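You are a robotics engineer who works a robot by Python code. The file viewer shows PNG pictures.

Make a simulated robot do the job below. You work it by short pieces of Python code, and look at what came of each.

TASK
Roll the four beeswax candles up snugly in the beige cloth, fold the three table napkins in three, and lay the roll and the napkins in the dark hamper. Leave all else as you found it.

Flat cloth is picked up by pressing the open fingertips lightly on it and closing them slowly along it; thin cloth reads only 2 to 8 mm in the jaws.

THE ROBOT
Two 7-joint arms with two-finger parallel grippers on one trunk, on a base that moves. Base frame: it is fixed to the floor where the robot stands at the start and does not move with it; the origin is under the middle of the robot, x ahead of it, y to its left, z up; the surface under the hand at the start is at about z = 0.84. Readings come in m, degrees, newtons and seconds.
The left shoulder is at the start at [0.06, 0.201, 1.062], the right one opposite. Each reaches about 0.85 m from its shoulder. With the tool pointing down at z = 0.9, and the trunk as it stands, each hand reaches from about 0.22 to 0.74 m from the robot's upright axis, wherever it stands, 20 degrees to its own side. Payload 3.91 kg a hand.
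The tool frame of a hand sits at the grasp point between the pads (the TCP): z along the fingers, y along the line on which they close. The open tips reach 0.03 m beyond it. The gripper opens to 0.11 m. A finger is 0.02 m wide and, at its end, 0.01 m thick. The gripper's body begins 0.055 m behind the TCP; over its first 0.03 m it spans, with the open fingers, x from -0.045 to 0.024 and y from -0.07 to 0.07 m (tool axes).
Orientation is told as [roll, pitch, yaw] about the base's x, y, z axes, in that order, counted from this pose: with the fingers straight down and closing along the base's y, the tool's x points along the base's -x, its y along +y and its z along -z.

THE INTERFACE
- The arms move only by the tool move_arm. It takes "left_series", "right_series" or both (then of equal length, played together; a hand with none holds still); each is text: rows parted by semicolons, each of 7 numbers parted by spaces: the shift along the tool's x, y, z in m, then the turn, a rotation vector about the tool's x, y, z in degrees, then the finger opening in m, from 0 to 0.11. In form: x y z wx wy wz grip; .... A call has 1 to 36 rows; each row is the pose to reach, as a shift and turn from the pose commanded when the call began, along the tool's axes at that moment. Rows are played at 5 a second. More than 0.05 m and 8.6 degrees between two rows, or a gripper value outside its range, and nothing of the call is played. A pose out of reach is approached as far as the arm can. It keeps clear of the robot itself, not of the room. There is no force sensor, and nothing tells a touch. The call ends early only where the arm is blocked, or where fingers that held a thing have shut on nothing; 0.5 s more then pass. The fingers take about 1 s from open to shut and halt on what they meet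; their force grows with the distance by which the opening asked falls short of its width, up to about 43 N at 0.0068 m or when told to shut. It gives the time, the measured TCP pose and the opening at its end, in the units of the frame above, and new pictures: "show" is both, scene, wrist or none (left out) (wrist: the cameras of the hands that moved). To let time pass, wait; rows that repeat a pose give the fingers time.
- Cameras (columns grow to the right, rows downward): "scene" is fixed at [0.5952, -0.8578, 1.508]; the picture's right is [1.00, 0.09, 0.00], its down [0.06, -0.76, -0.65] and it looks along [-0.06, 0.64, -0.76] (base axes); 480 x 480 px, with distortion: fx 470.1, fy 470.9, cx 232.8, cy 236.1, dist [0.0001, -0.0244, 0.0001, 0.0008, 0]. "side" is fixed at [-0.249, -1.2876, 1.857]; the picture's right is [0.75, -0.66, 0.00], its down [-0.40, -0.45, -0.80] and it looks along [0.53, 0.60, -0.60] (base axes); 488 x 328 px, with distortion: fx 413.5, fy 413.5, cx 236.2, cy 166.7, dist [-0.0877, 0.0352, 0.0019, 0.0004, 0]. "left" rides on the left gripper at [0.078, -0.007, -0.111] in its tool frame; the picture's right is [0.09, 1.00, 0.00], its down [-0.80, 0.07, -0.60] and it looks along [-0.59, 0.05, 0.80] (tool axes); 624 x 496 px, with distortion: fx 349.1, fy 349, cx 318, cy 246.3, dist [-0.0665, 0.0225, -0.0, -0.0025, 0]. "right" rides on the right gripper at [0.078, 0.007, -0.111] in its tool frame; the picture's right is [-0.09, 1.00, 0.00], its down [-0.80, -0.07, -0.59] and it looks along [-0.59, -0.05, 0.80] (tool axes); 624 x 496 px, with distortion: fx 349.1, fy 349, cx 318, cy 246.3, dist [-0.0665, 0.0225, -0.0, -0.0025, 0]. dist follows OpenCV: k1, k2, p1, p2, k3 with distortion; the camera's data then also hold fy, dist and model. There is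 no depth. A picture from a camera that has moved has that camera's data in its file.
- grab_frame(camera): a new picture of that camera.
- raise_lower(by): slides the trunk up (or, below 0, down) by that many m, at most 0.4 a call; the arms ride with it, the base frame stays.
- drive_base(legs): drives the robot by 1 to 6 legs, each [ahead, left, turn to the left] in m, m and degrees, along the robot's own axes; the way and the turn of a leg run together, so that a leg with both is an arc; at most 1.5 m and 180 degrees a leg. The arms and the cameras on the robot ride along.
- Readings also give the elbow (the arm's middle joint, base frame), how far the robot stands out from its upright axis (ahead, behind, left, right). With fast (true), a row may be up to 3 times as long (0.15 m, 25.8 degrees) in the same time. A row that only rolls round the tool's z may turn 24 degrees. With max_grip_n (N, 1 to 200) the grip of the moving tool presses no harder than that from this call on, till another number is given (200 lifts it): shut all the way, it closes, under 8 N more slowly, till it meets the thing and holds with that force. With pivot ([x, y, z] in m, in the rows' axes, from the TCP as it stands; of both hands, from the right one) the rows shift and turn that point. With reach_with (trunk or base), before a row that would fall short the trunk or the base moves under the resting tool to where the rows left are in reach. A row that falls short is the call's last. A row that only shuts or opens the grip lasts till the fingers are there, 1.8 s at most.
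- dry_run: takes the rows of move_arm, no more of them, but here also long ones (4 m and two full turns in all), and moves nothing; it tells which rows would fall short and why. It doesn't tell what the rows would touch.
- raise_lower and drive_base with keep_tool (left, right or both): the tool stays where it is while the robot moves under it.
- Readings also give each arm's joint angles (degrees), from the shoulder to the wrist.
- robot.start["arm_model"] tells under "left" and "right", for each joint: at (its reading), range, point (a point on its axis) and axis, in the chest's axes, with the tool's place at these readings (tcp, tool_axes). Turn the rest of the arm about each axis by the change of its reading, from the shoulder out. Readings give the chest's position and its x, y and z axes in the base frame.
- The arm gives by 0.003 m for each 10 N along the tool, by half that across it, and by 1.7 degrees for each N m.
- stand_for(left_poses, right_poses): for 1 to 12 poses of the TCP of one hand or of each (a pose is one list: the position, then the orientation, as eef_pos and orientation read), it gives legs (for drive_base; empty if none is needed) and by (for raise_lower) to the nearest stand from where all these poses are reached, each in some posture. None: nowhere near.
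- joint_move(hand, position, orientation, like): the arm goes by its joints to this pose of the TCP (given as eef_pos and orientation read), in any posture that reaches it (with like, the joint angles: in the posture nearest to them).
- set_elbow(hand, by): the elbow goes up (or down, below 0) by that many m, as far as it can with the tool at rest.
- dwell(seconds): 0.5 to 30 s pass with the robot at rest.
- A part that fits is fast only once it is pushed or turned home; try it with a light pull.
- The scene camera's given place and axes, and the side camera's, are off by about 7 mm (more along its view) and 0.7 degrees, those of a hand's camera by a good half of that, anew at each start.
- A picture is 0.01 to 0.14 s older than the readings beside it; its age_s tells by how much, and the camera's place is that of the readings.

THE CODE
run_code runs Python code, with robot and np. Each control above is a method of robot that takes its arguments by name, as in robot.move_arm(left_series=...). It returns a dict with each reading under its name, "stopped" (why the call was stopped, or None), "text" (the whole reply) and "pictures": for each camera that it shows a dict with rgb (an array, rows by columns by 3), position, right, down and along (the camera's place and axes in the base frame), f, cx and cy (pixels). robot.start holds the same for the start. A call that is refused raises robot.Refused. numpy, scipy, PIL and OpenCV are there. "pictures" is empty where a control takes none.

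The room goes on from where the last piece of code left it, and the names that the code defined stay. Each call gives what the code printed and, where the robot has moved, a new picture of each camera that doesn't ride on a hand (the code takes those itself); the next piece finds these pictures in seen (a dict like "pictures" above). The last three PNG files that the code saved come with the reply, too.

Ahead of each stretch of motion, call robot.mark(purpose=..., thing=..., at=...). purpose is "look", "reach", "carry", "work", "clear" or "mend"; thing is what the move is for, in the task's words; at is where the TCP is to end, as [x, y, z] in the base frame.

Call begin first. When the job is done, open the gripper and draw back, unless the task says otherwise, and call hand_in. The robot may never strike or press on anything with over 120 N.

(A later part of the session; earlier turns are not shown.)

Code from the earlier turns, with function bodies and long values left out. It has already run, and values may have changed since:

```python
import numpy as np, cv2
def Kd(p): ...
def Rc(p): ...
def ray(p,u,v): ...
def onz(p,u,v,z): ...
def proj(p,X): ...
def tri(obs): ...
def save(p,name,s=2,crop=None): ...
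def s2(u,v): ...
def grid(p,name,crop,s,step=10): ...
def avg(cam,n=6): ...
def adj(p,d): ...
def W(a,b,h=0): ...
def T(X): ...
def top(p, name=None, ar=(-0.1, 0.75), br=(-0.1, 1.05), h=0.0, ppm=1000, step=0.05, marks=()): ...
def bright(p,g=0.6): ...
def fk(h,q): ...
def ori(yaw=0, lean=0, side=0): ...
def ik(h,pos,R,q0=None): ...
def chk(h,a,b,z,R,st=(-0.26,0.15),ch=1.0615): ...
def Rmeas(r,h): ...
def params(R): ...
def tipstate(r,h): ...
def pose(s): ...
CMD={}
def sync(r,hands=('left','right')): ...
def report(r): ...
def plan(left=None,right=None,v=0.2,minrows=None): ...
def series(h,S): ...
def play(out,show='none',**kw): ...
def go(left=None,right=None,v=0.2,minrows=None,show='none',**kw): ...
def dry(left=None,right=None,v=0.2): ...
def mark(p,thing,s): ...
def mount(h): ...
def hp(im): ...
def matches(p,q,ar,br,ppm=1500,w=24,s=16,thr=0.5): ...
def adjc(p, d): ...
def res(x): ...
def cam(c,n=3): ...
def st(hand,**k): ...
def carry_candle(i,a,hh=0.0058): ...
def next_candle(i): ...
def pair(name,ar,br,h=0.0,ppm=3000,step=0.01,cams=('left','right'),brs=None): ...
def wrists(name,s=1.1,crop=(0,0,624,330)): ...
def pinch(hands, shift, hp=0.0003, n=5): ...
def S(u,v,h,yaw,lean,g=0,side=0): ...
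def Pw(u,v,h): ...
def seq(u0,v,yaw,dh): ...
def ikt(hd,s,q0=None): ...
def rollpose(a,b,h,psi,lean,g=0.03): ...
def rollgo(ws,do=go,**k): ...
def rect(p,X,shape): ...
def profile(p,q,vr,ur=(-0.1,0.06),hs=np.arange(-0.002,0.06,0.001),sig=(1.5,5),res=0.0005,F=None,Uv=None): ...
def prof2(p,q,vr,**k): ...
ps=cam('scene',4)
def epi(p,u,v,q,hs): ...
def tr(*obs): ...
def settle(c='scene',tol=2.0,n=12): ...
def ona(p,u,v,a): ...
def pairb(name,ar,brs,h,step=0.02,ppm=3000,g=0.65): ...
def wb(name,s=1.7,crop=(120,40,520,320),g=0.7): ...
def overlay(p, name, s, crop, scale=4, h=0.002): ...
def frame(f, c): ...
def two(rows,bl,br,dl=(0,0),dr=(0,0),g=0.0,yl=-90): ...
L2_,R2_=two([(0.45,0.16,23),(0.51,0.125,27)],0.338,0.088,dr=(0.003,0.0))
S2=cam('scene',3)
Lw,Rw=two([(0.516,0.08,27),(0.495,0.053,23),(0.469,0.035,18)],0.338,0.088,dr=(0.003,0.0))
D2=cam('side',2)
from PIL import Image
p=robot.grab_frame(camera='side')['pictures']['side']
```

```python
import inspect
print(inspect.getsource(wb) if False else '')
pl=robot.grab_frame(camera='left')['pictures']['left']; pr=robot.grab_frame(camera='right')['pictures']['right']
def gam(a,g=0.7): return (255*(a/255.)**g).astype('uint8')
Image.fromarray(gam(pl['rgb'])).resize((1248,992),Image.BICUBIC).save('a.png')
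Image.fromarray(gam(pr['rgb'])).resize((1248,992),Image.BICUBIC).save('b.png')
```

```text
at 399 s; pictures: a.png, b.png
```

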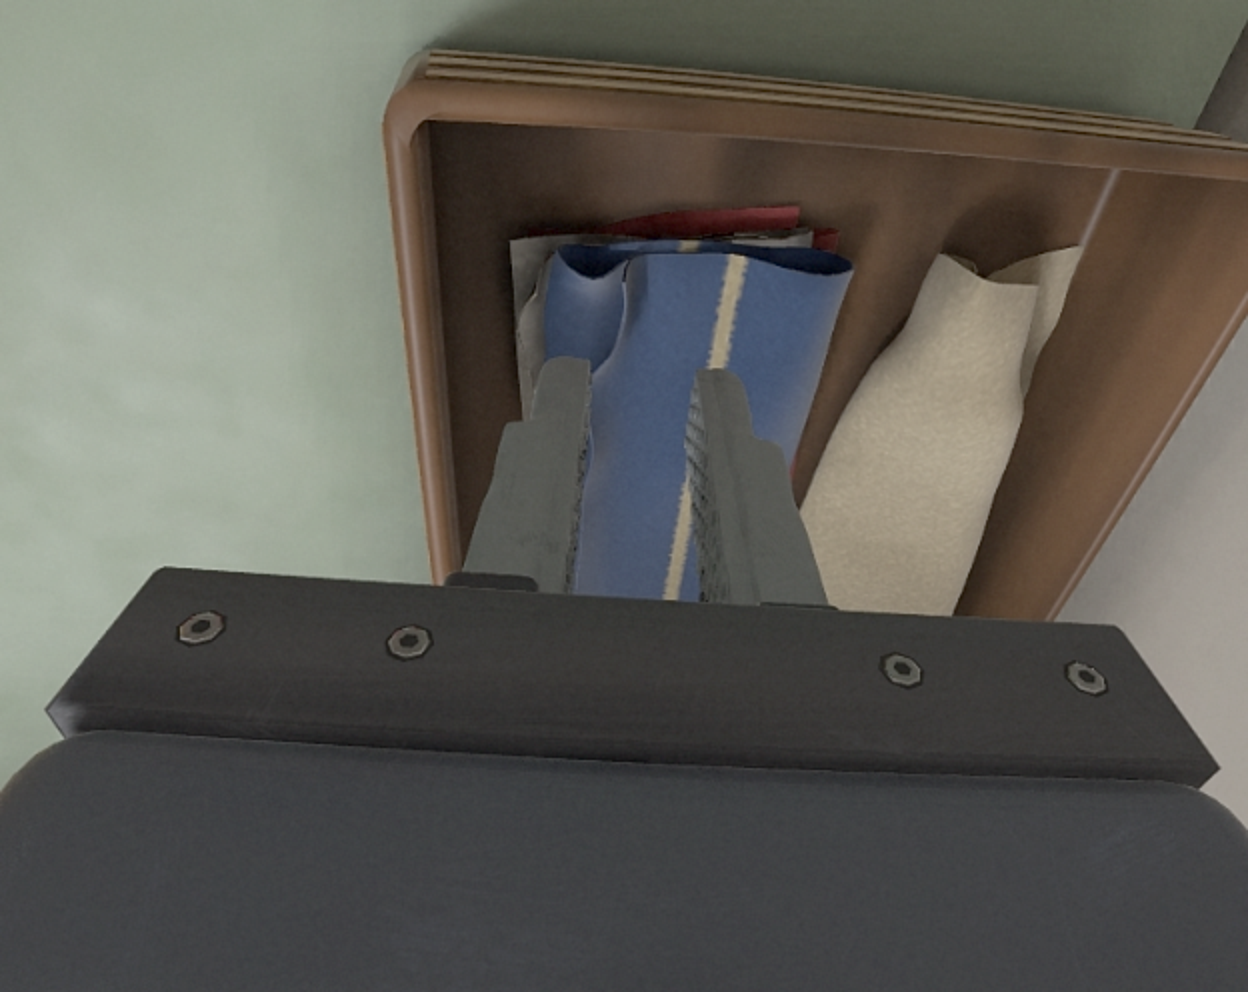

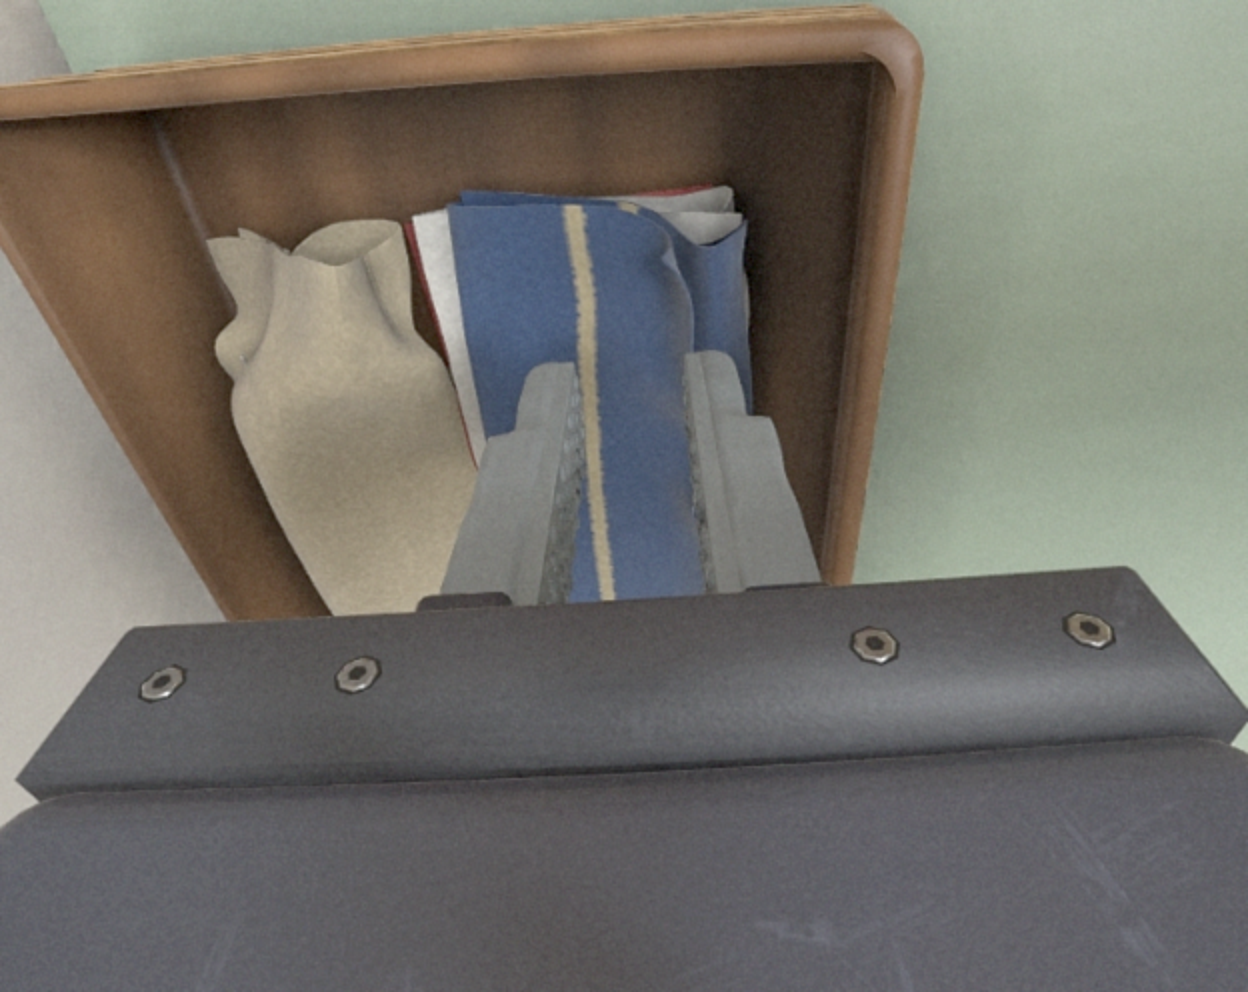

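```python
h=0.027
Lw,Rw=two([(0.482,h+0.033,17,.02),(0.479,h+0.013,16,.02),(0.465,h+0.003,12,.02),(0.454,h,10,.02),(0.457,0.08,13,.02)],0.344,0.076)
for s in Rw: s[4]+=1.5
print(np.round(Lw,3)); print(np.round(Rw,3))
print(dry(Lw,Rw))
```

```text
[[ 4.82e-01  3.44e-01  6.00e-02 -9.00e+01  1.70e+01  0.00e+00  2.00e-02]
 [ 4.79e-01  3.44e-01  4.00e-02 -9.00e+01  1.60e+01  0.00e+00  2.00e-02]
 [ 4.65e-01  3.44e-01  3.00e-02 -9.00e+01  1.20e+01  0.00e+00  2.00e-02]
 [ 4.54e-01  3.44e-01  2.70e-02 -9.00e+01  1.00e+01  0.00e+00  2.00e-02]
 [ 4.57e-01  3.44e-01  8.00e-02 -9.00e+01  1.30e+01  0.00e+00  2.00e-02]]
[[4.83e-01 7.60e-02 5.90e-02 9.00e+01 1.85e+01 0.00e+00 2.00e-02]
 [4.80e-01 7.60e-02 3.90e-02 9.00e+01 1.75e+01 0.00e+00 2.00e-02]
 [4.66e-01 7.60e-02 2.90e-02 9.00e+01 1.35e+01 0.00e+00 2.00e-02]
 [4.55e-01 7.60e-02 2.60e-02 9.00e+01 1.15e+01 0.00e+00 2.00e-02]
 [4.58e-01 7.60e-02 7.90e-02 9.00e+01 1.45e+01 0.00e+00 2.00e-02]]
6 rows: every row is in reach
None
at 399 s; pictures: scene, side
```

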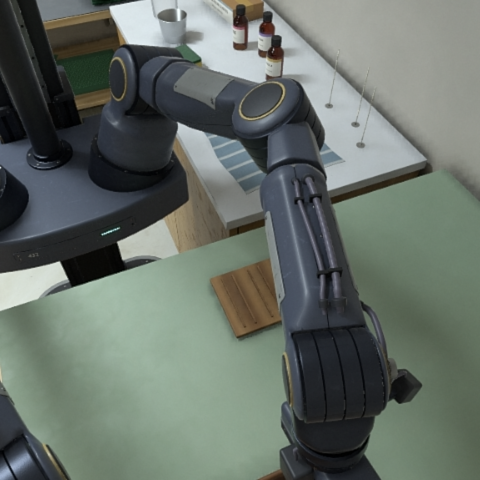

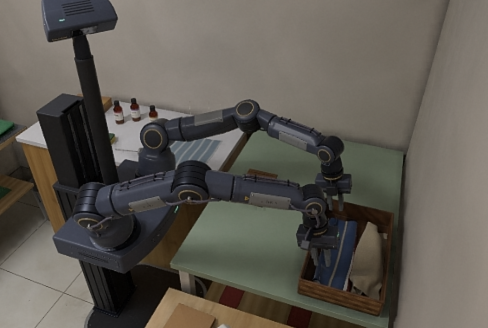

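```python
mark('work','blue napkin',Lw[3])
go(Lw,Rw,v=[0.08,0.06,0.03,0.025,0.08])
wb('a.png')
pairb('b.png',(0.39,0.60),[(0.22,0.40),(0.02,0.20)],0.026)
p=robot.grab_frame(camera='side')['pictures']['side']
Image.fromarray(gam(p['rgb'])).crop((290,190,410,310)).resize((840,840),Image.BICUBIC).save('c.png')
```

```text
left tip [0.4559 0.3441 0.0807] ang [-90.   12.8  -0.1] g 0.0191 err mm [-1.1  0.1  0.7] q [8, 70, 45, 37, -65, 77, -72]
right tip [0.4561 0.0756 0.0795] ang [90.2 14.3 -0.1] g 0.0193 err mm [-1.9 -0.4  0.5] q [-14, 68, -4, 39, -21, 65, -71]
t 401.6 stopped None
at 402 s; pictures: scene, side, a.png, b.png, c.png
```

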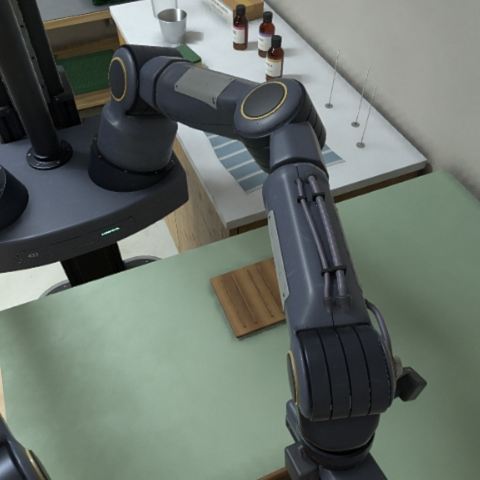

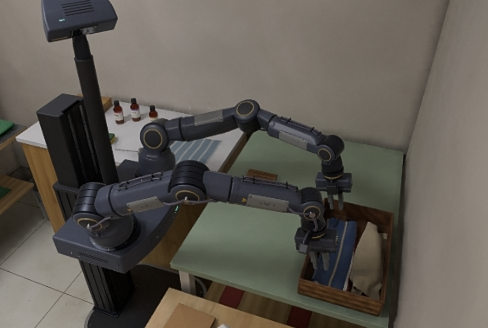

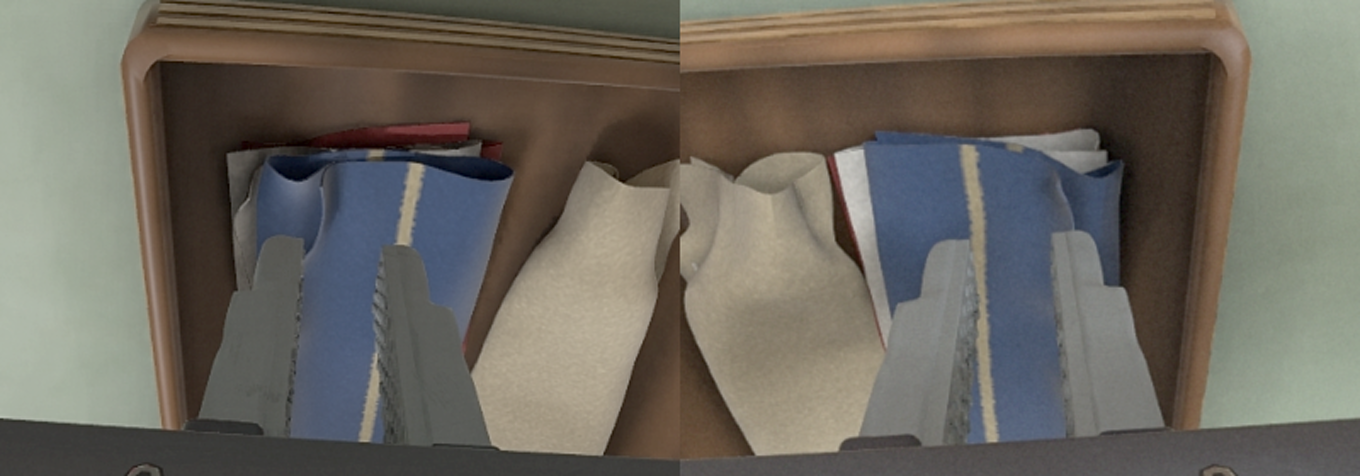

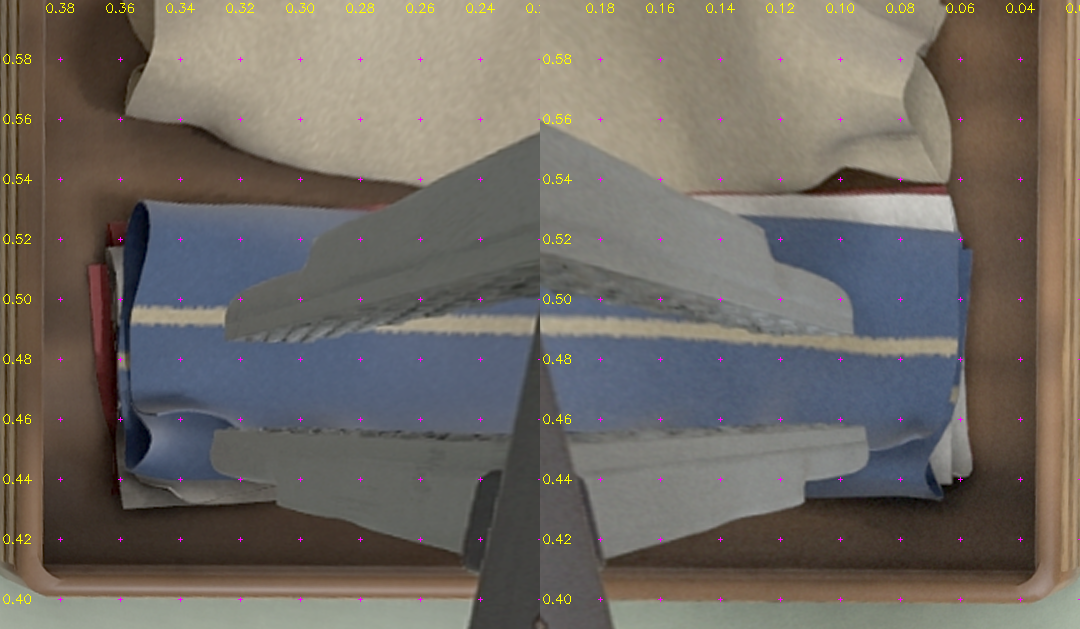

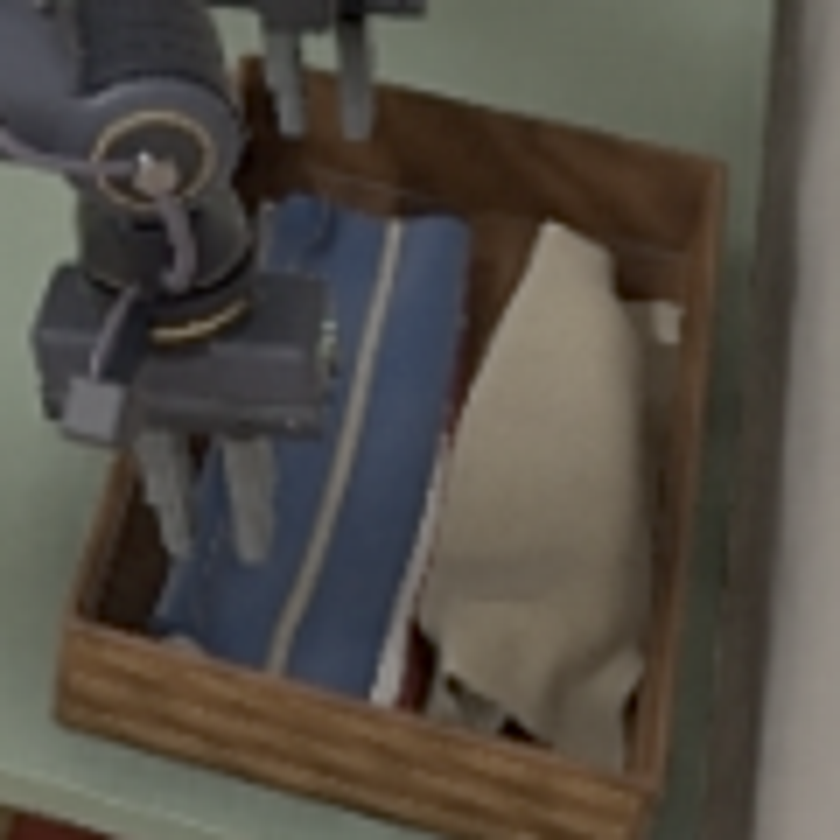

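```python
pl=robot.grab_frame(camera='left')['pictures']['left']; pr=robot.grab_frame(camera='right')['pictures']['right']
fr=[robot.grab_frame(camera='side')['pictures']['side'] for i in range(6)]
ps=dict(fr[0]); ps['rgb']=np.mean([f['rgb'] for f in fr],0).astype('uint8')
def g2(p,g=0.6):
    q=dict(p); q['rgb']=gam(p['rgb'],g); return q
grid(g2(ps),'a.png',(310,195,400,245),12,10)
grid(g2(pl),'b.png',(190,100,490,260),4,20)
grid(g2(pr),'c.png',(150,90,450,250),4,20)
```

```text
at 402 s; pictures: a.png, b.png, c.png
```

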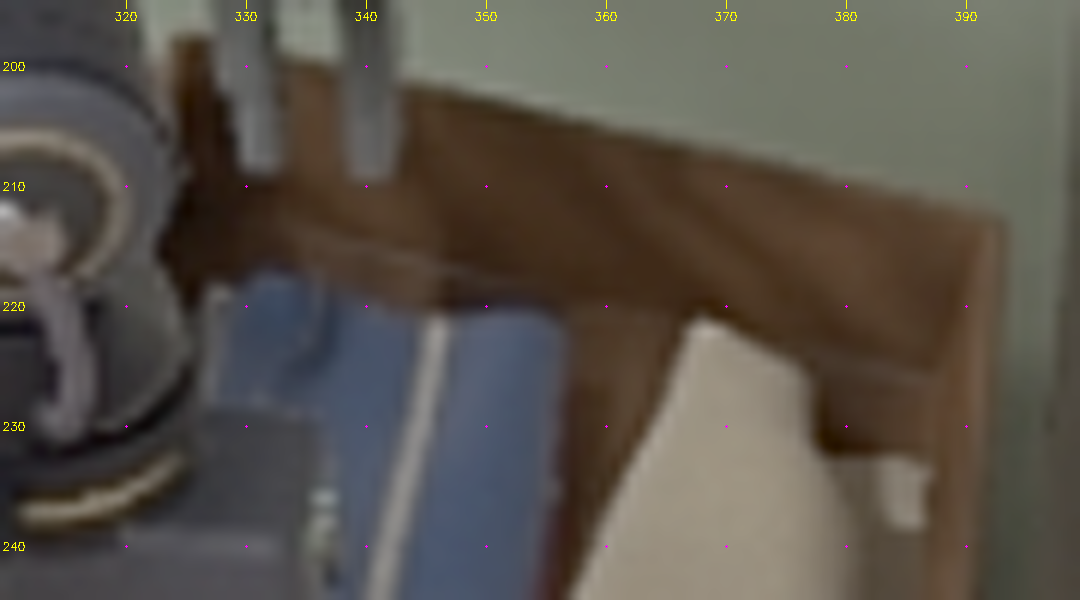

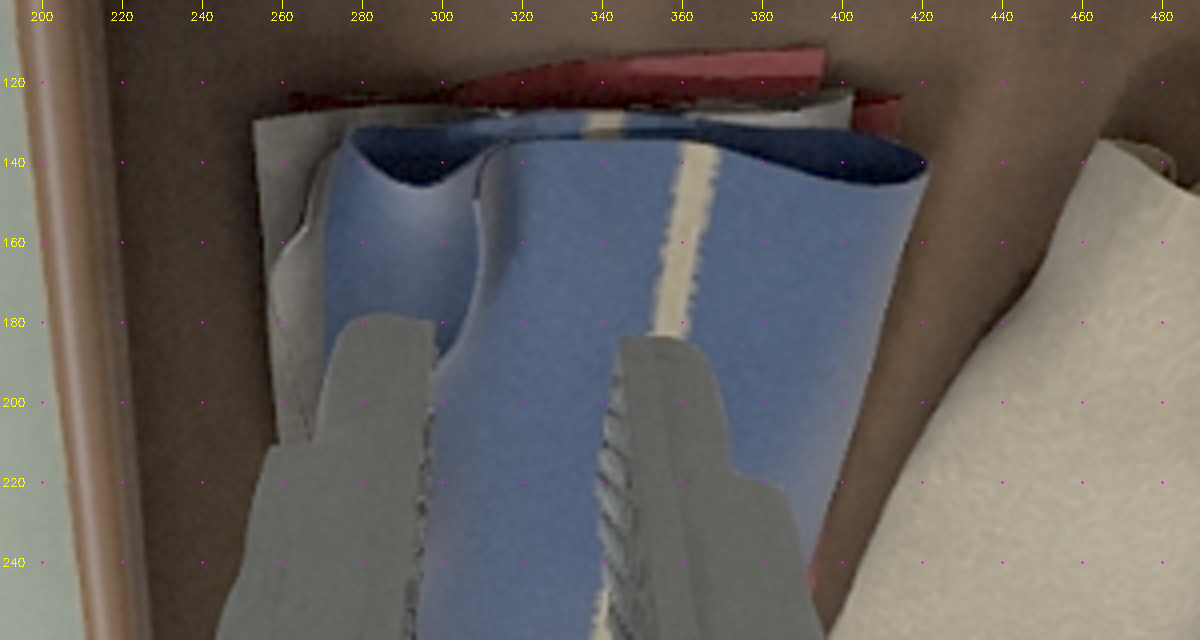

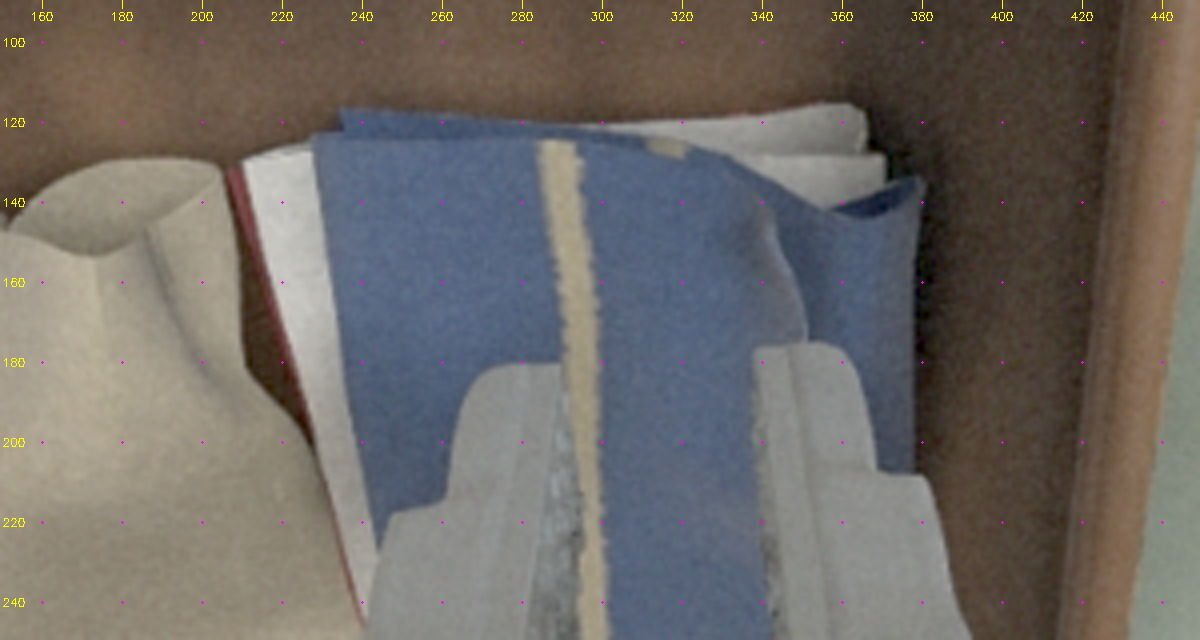

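```python
Lw=[st('left',a=0.44,h=0.125,lean=12,g=0.04),st('left',a=0.29,b=0.35,h=0.18,yaw=-25,lean=5,g=0.08)]
Rw=[st('right',a=0.44,h=0.125,lean=13,g=0.04),st('right',a=0.29,b=0.07,h=0.18,yaw=25,lean=5,g=0.08)]
dry(Lw,Rw)
```

```text
12 rows: every row is in reach
at 402 s; pictures: scene, side
```

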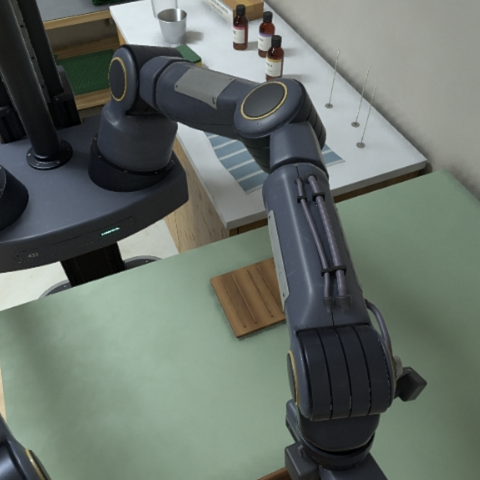

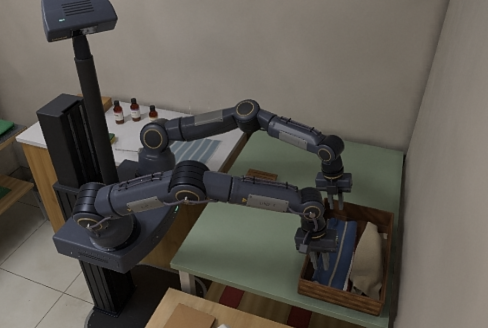

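```python
mark('clear','dark hamper',Lw[-1])
go(Lw,Rw,v=[0.12,0.15])
pl=robot.grab_frame(camera='left')['pictures']['left']; pr=robot.grab_frame(camera='right')['pictures']['right']
Image.fromarray(gam(pl['rgb'])).crop((0,0,624,330)).resize((1248,660),Image.BICUBIC).save('a.png')
Image.fromarray(gam(pr['rgb'])).crop((0,0,624,330)).resize((1248,660),Image.BICUBIC).save('b.png')
fr=[robot.grab_frame(camera='side')['pictures']['side'] for i in range(4)]
Image.fromarray(gam(np.mean([f['rgb'] for f in fr],0))).crop((290,190,410,320)).resize((840,910),Image.BICUBIC).save('c.png')
```

```text
left tip [0.2883 0.3502 0.1802] ang [-25.    5.2  -0.2] g 0.0784 err mm [-1.7  0.2  0.2] q [17, 40, 45, 76, -48, 80, 5]
right tip [0.2879 0.0699 0.1806] ang [25.1  5.  -0.2] g 0.0782 err mm [-2.1 -0.1  0.6] q [-30, 39, -16, 75, -12, 69, -3]
t 404.7 stopped None
at 405 s; pictures: scene, side, a.png, b.png, c.png
```

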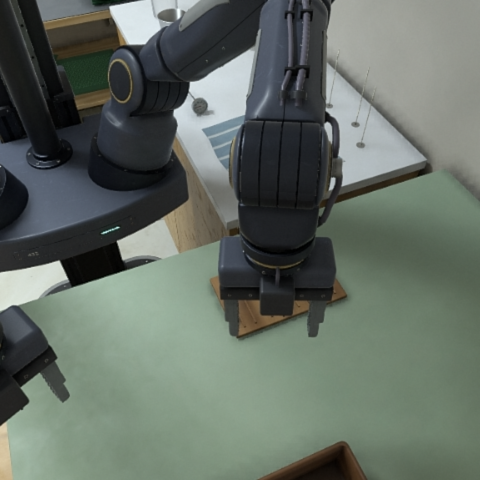

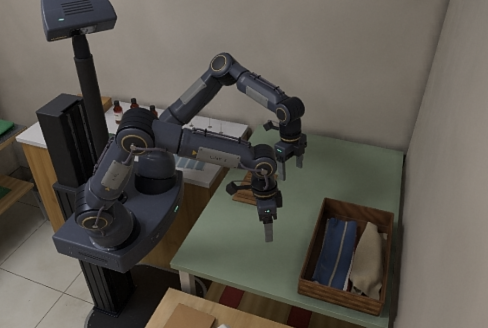

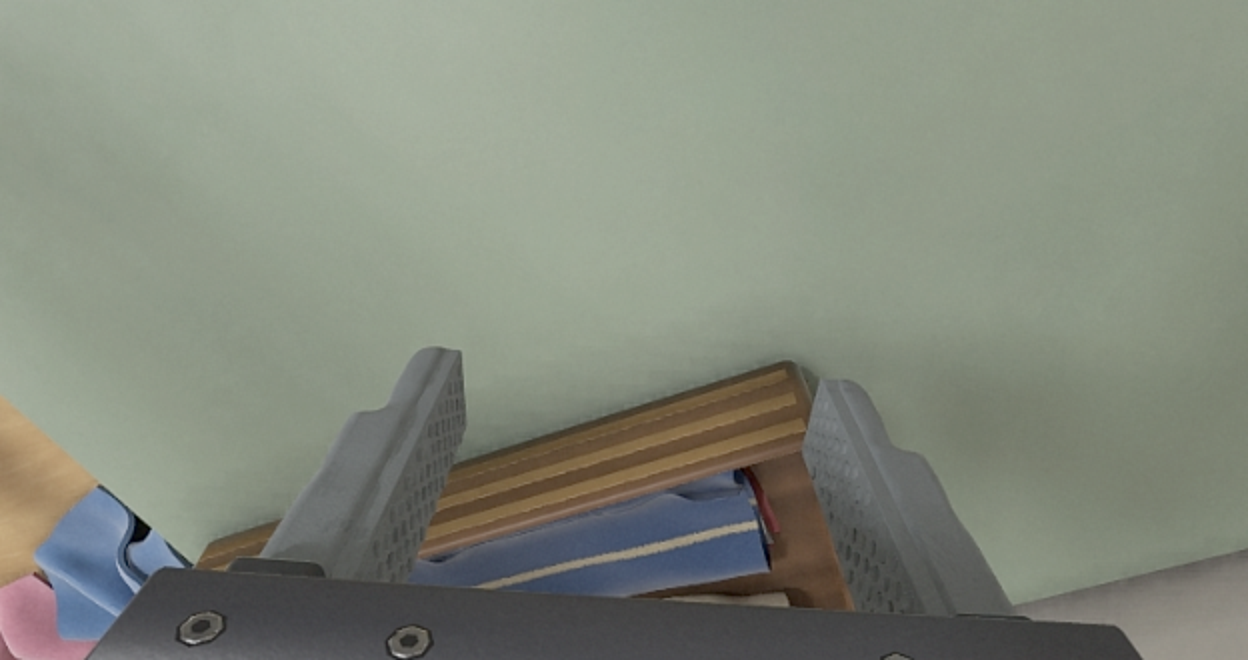

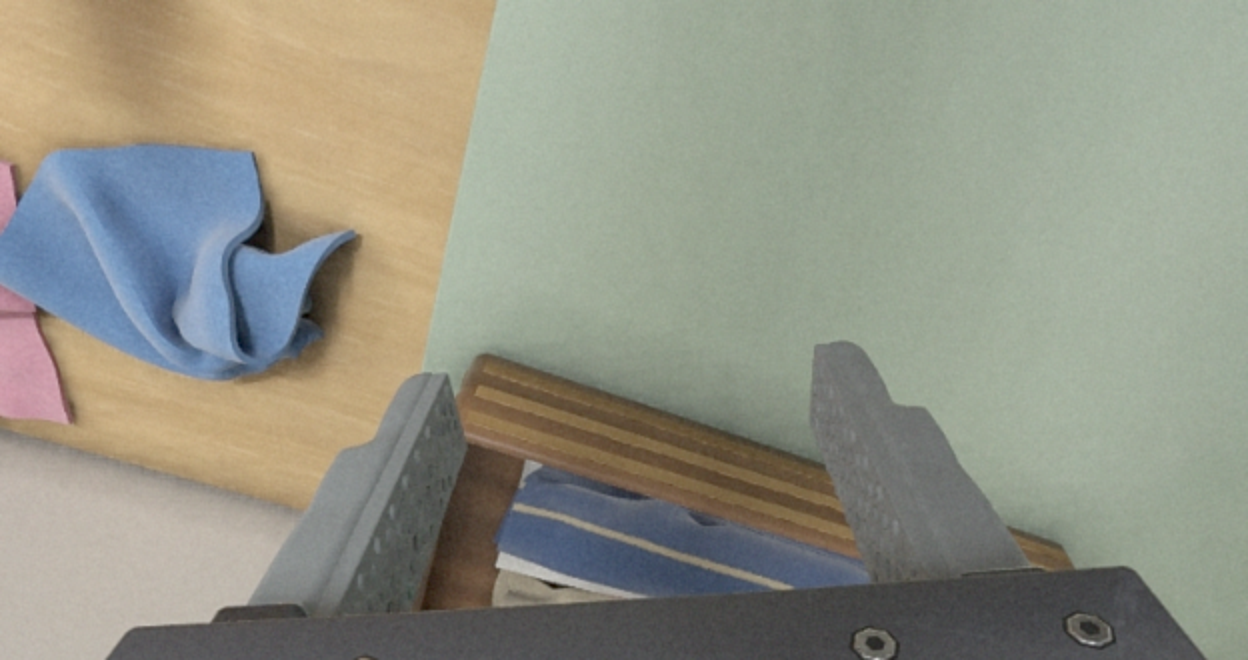

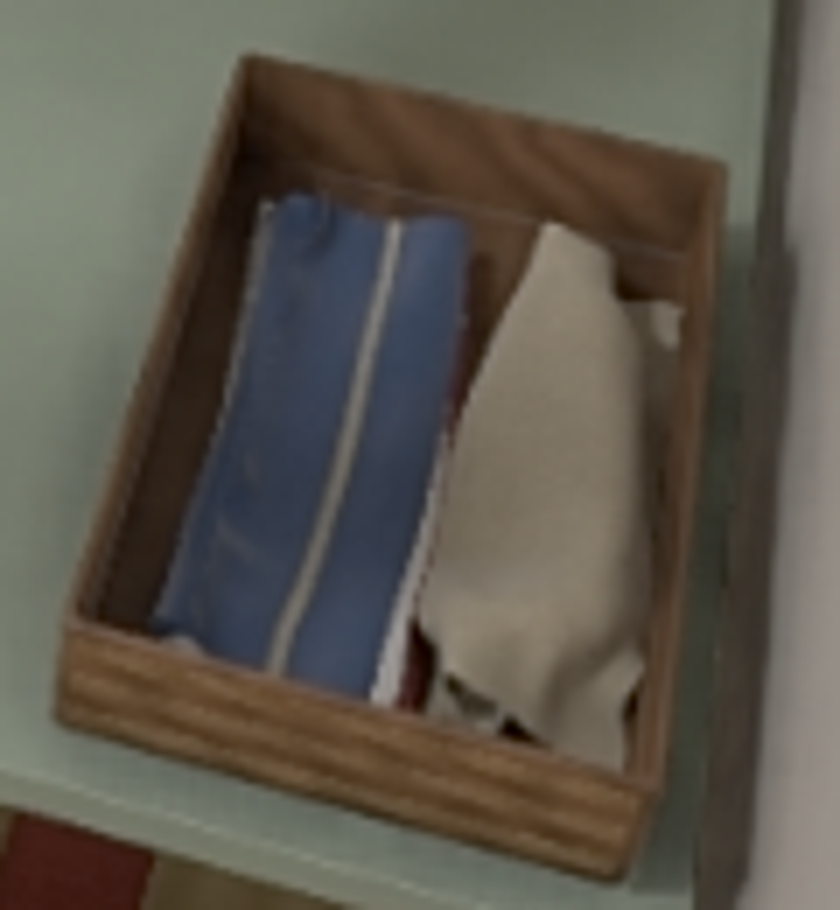

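```python
s0=robot.start['pictures']
sc=robot.grab_frame(camera='scene')['pictures']['scene']['rgb']; sd=robot.grab_frame(camera='side')['pictures']['side']['rgb']
Image.fromarray(np.hstack([s0['scene']['rgb'],sc])).resize((1600,800),Image.BICUBIC).save('a.png')
Image.fromarray(gam(np.vstack([s0['side']['rgb'],sd]))).resize((976,1312),Image.BICUBIC).save('b.png')
```

```text
at 405 s; pictures: a.png, b.png
```

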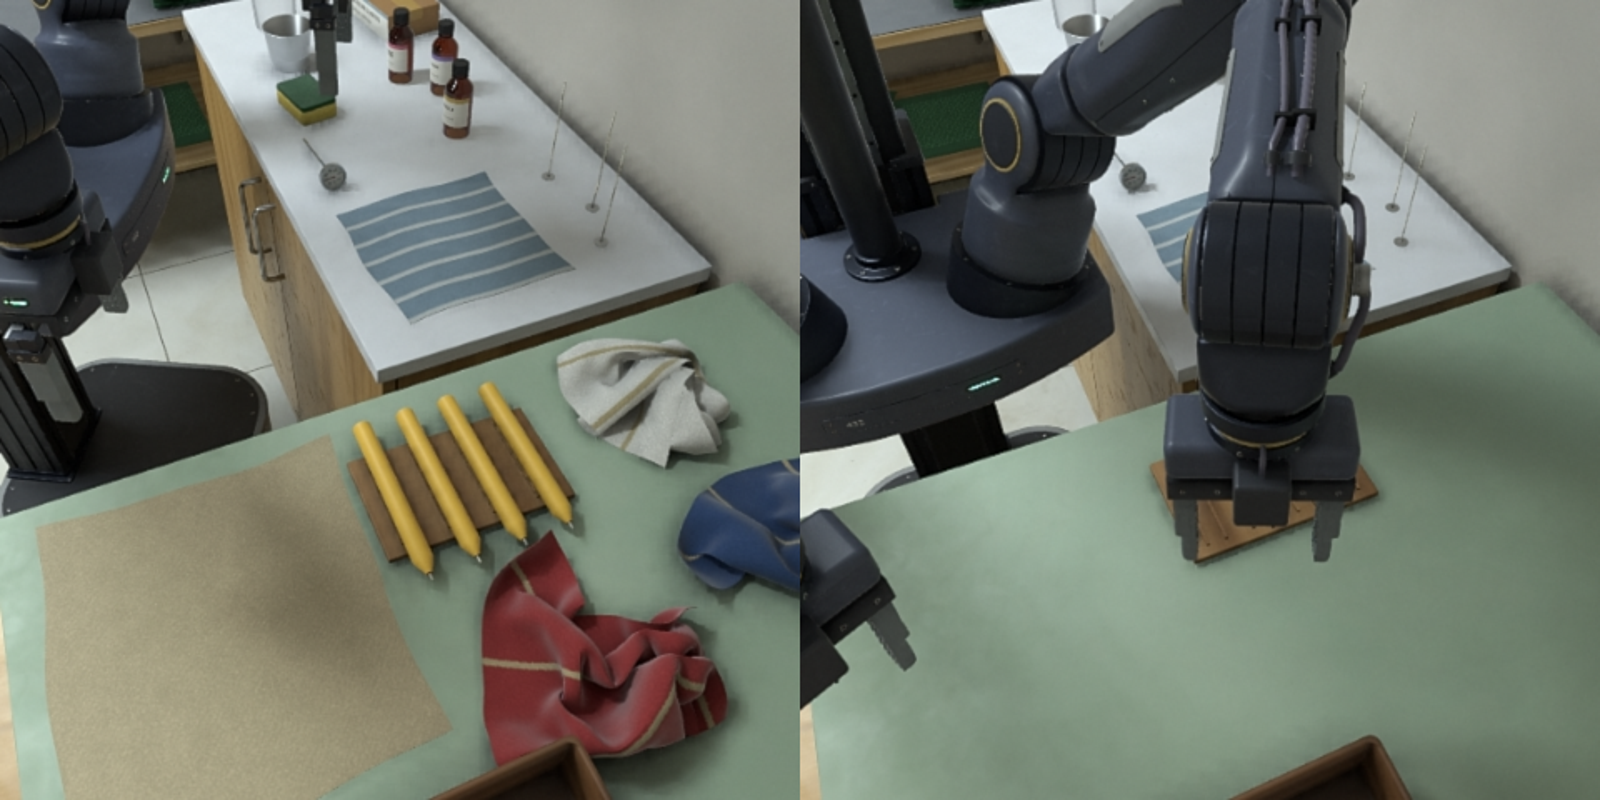

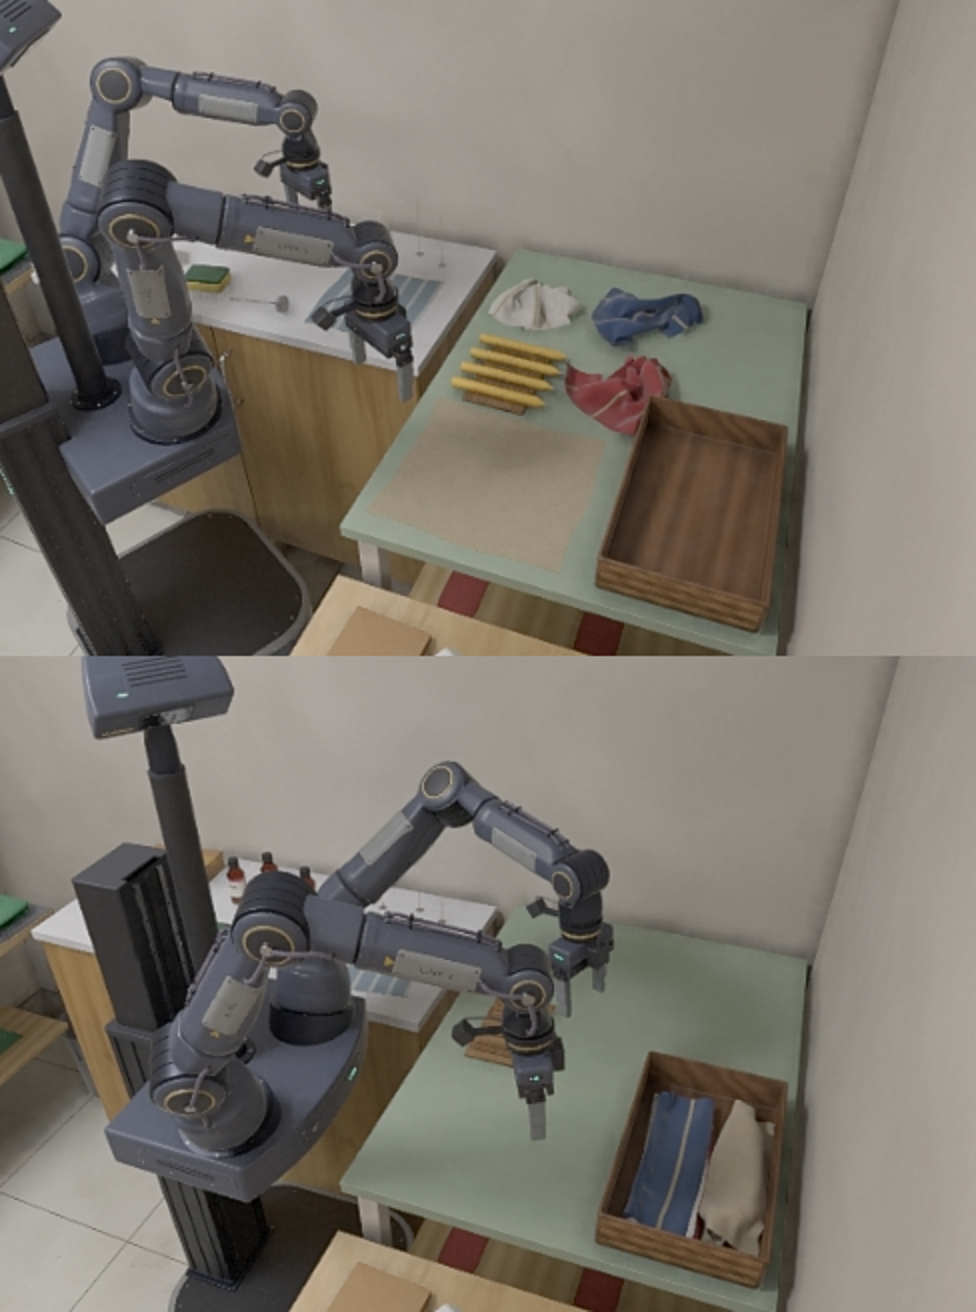

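Request:
hand_in()

```text
Handed in.
```

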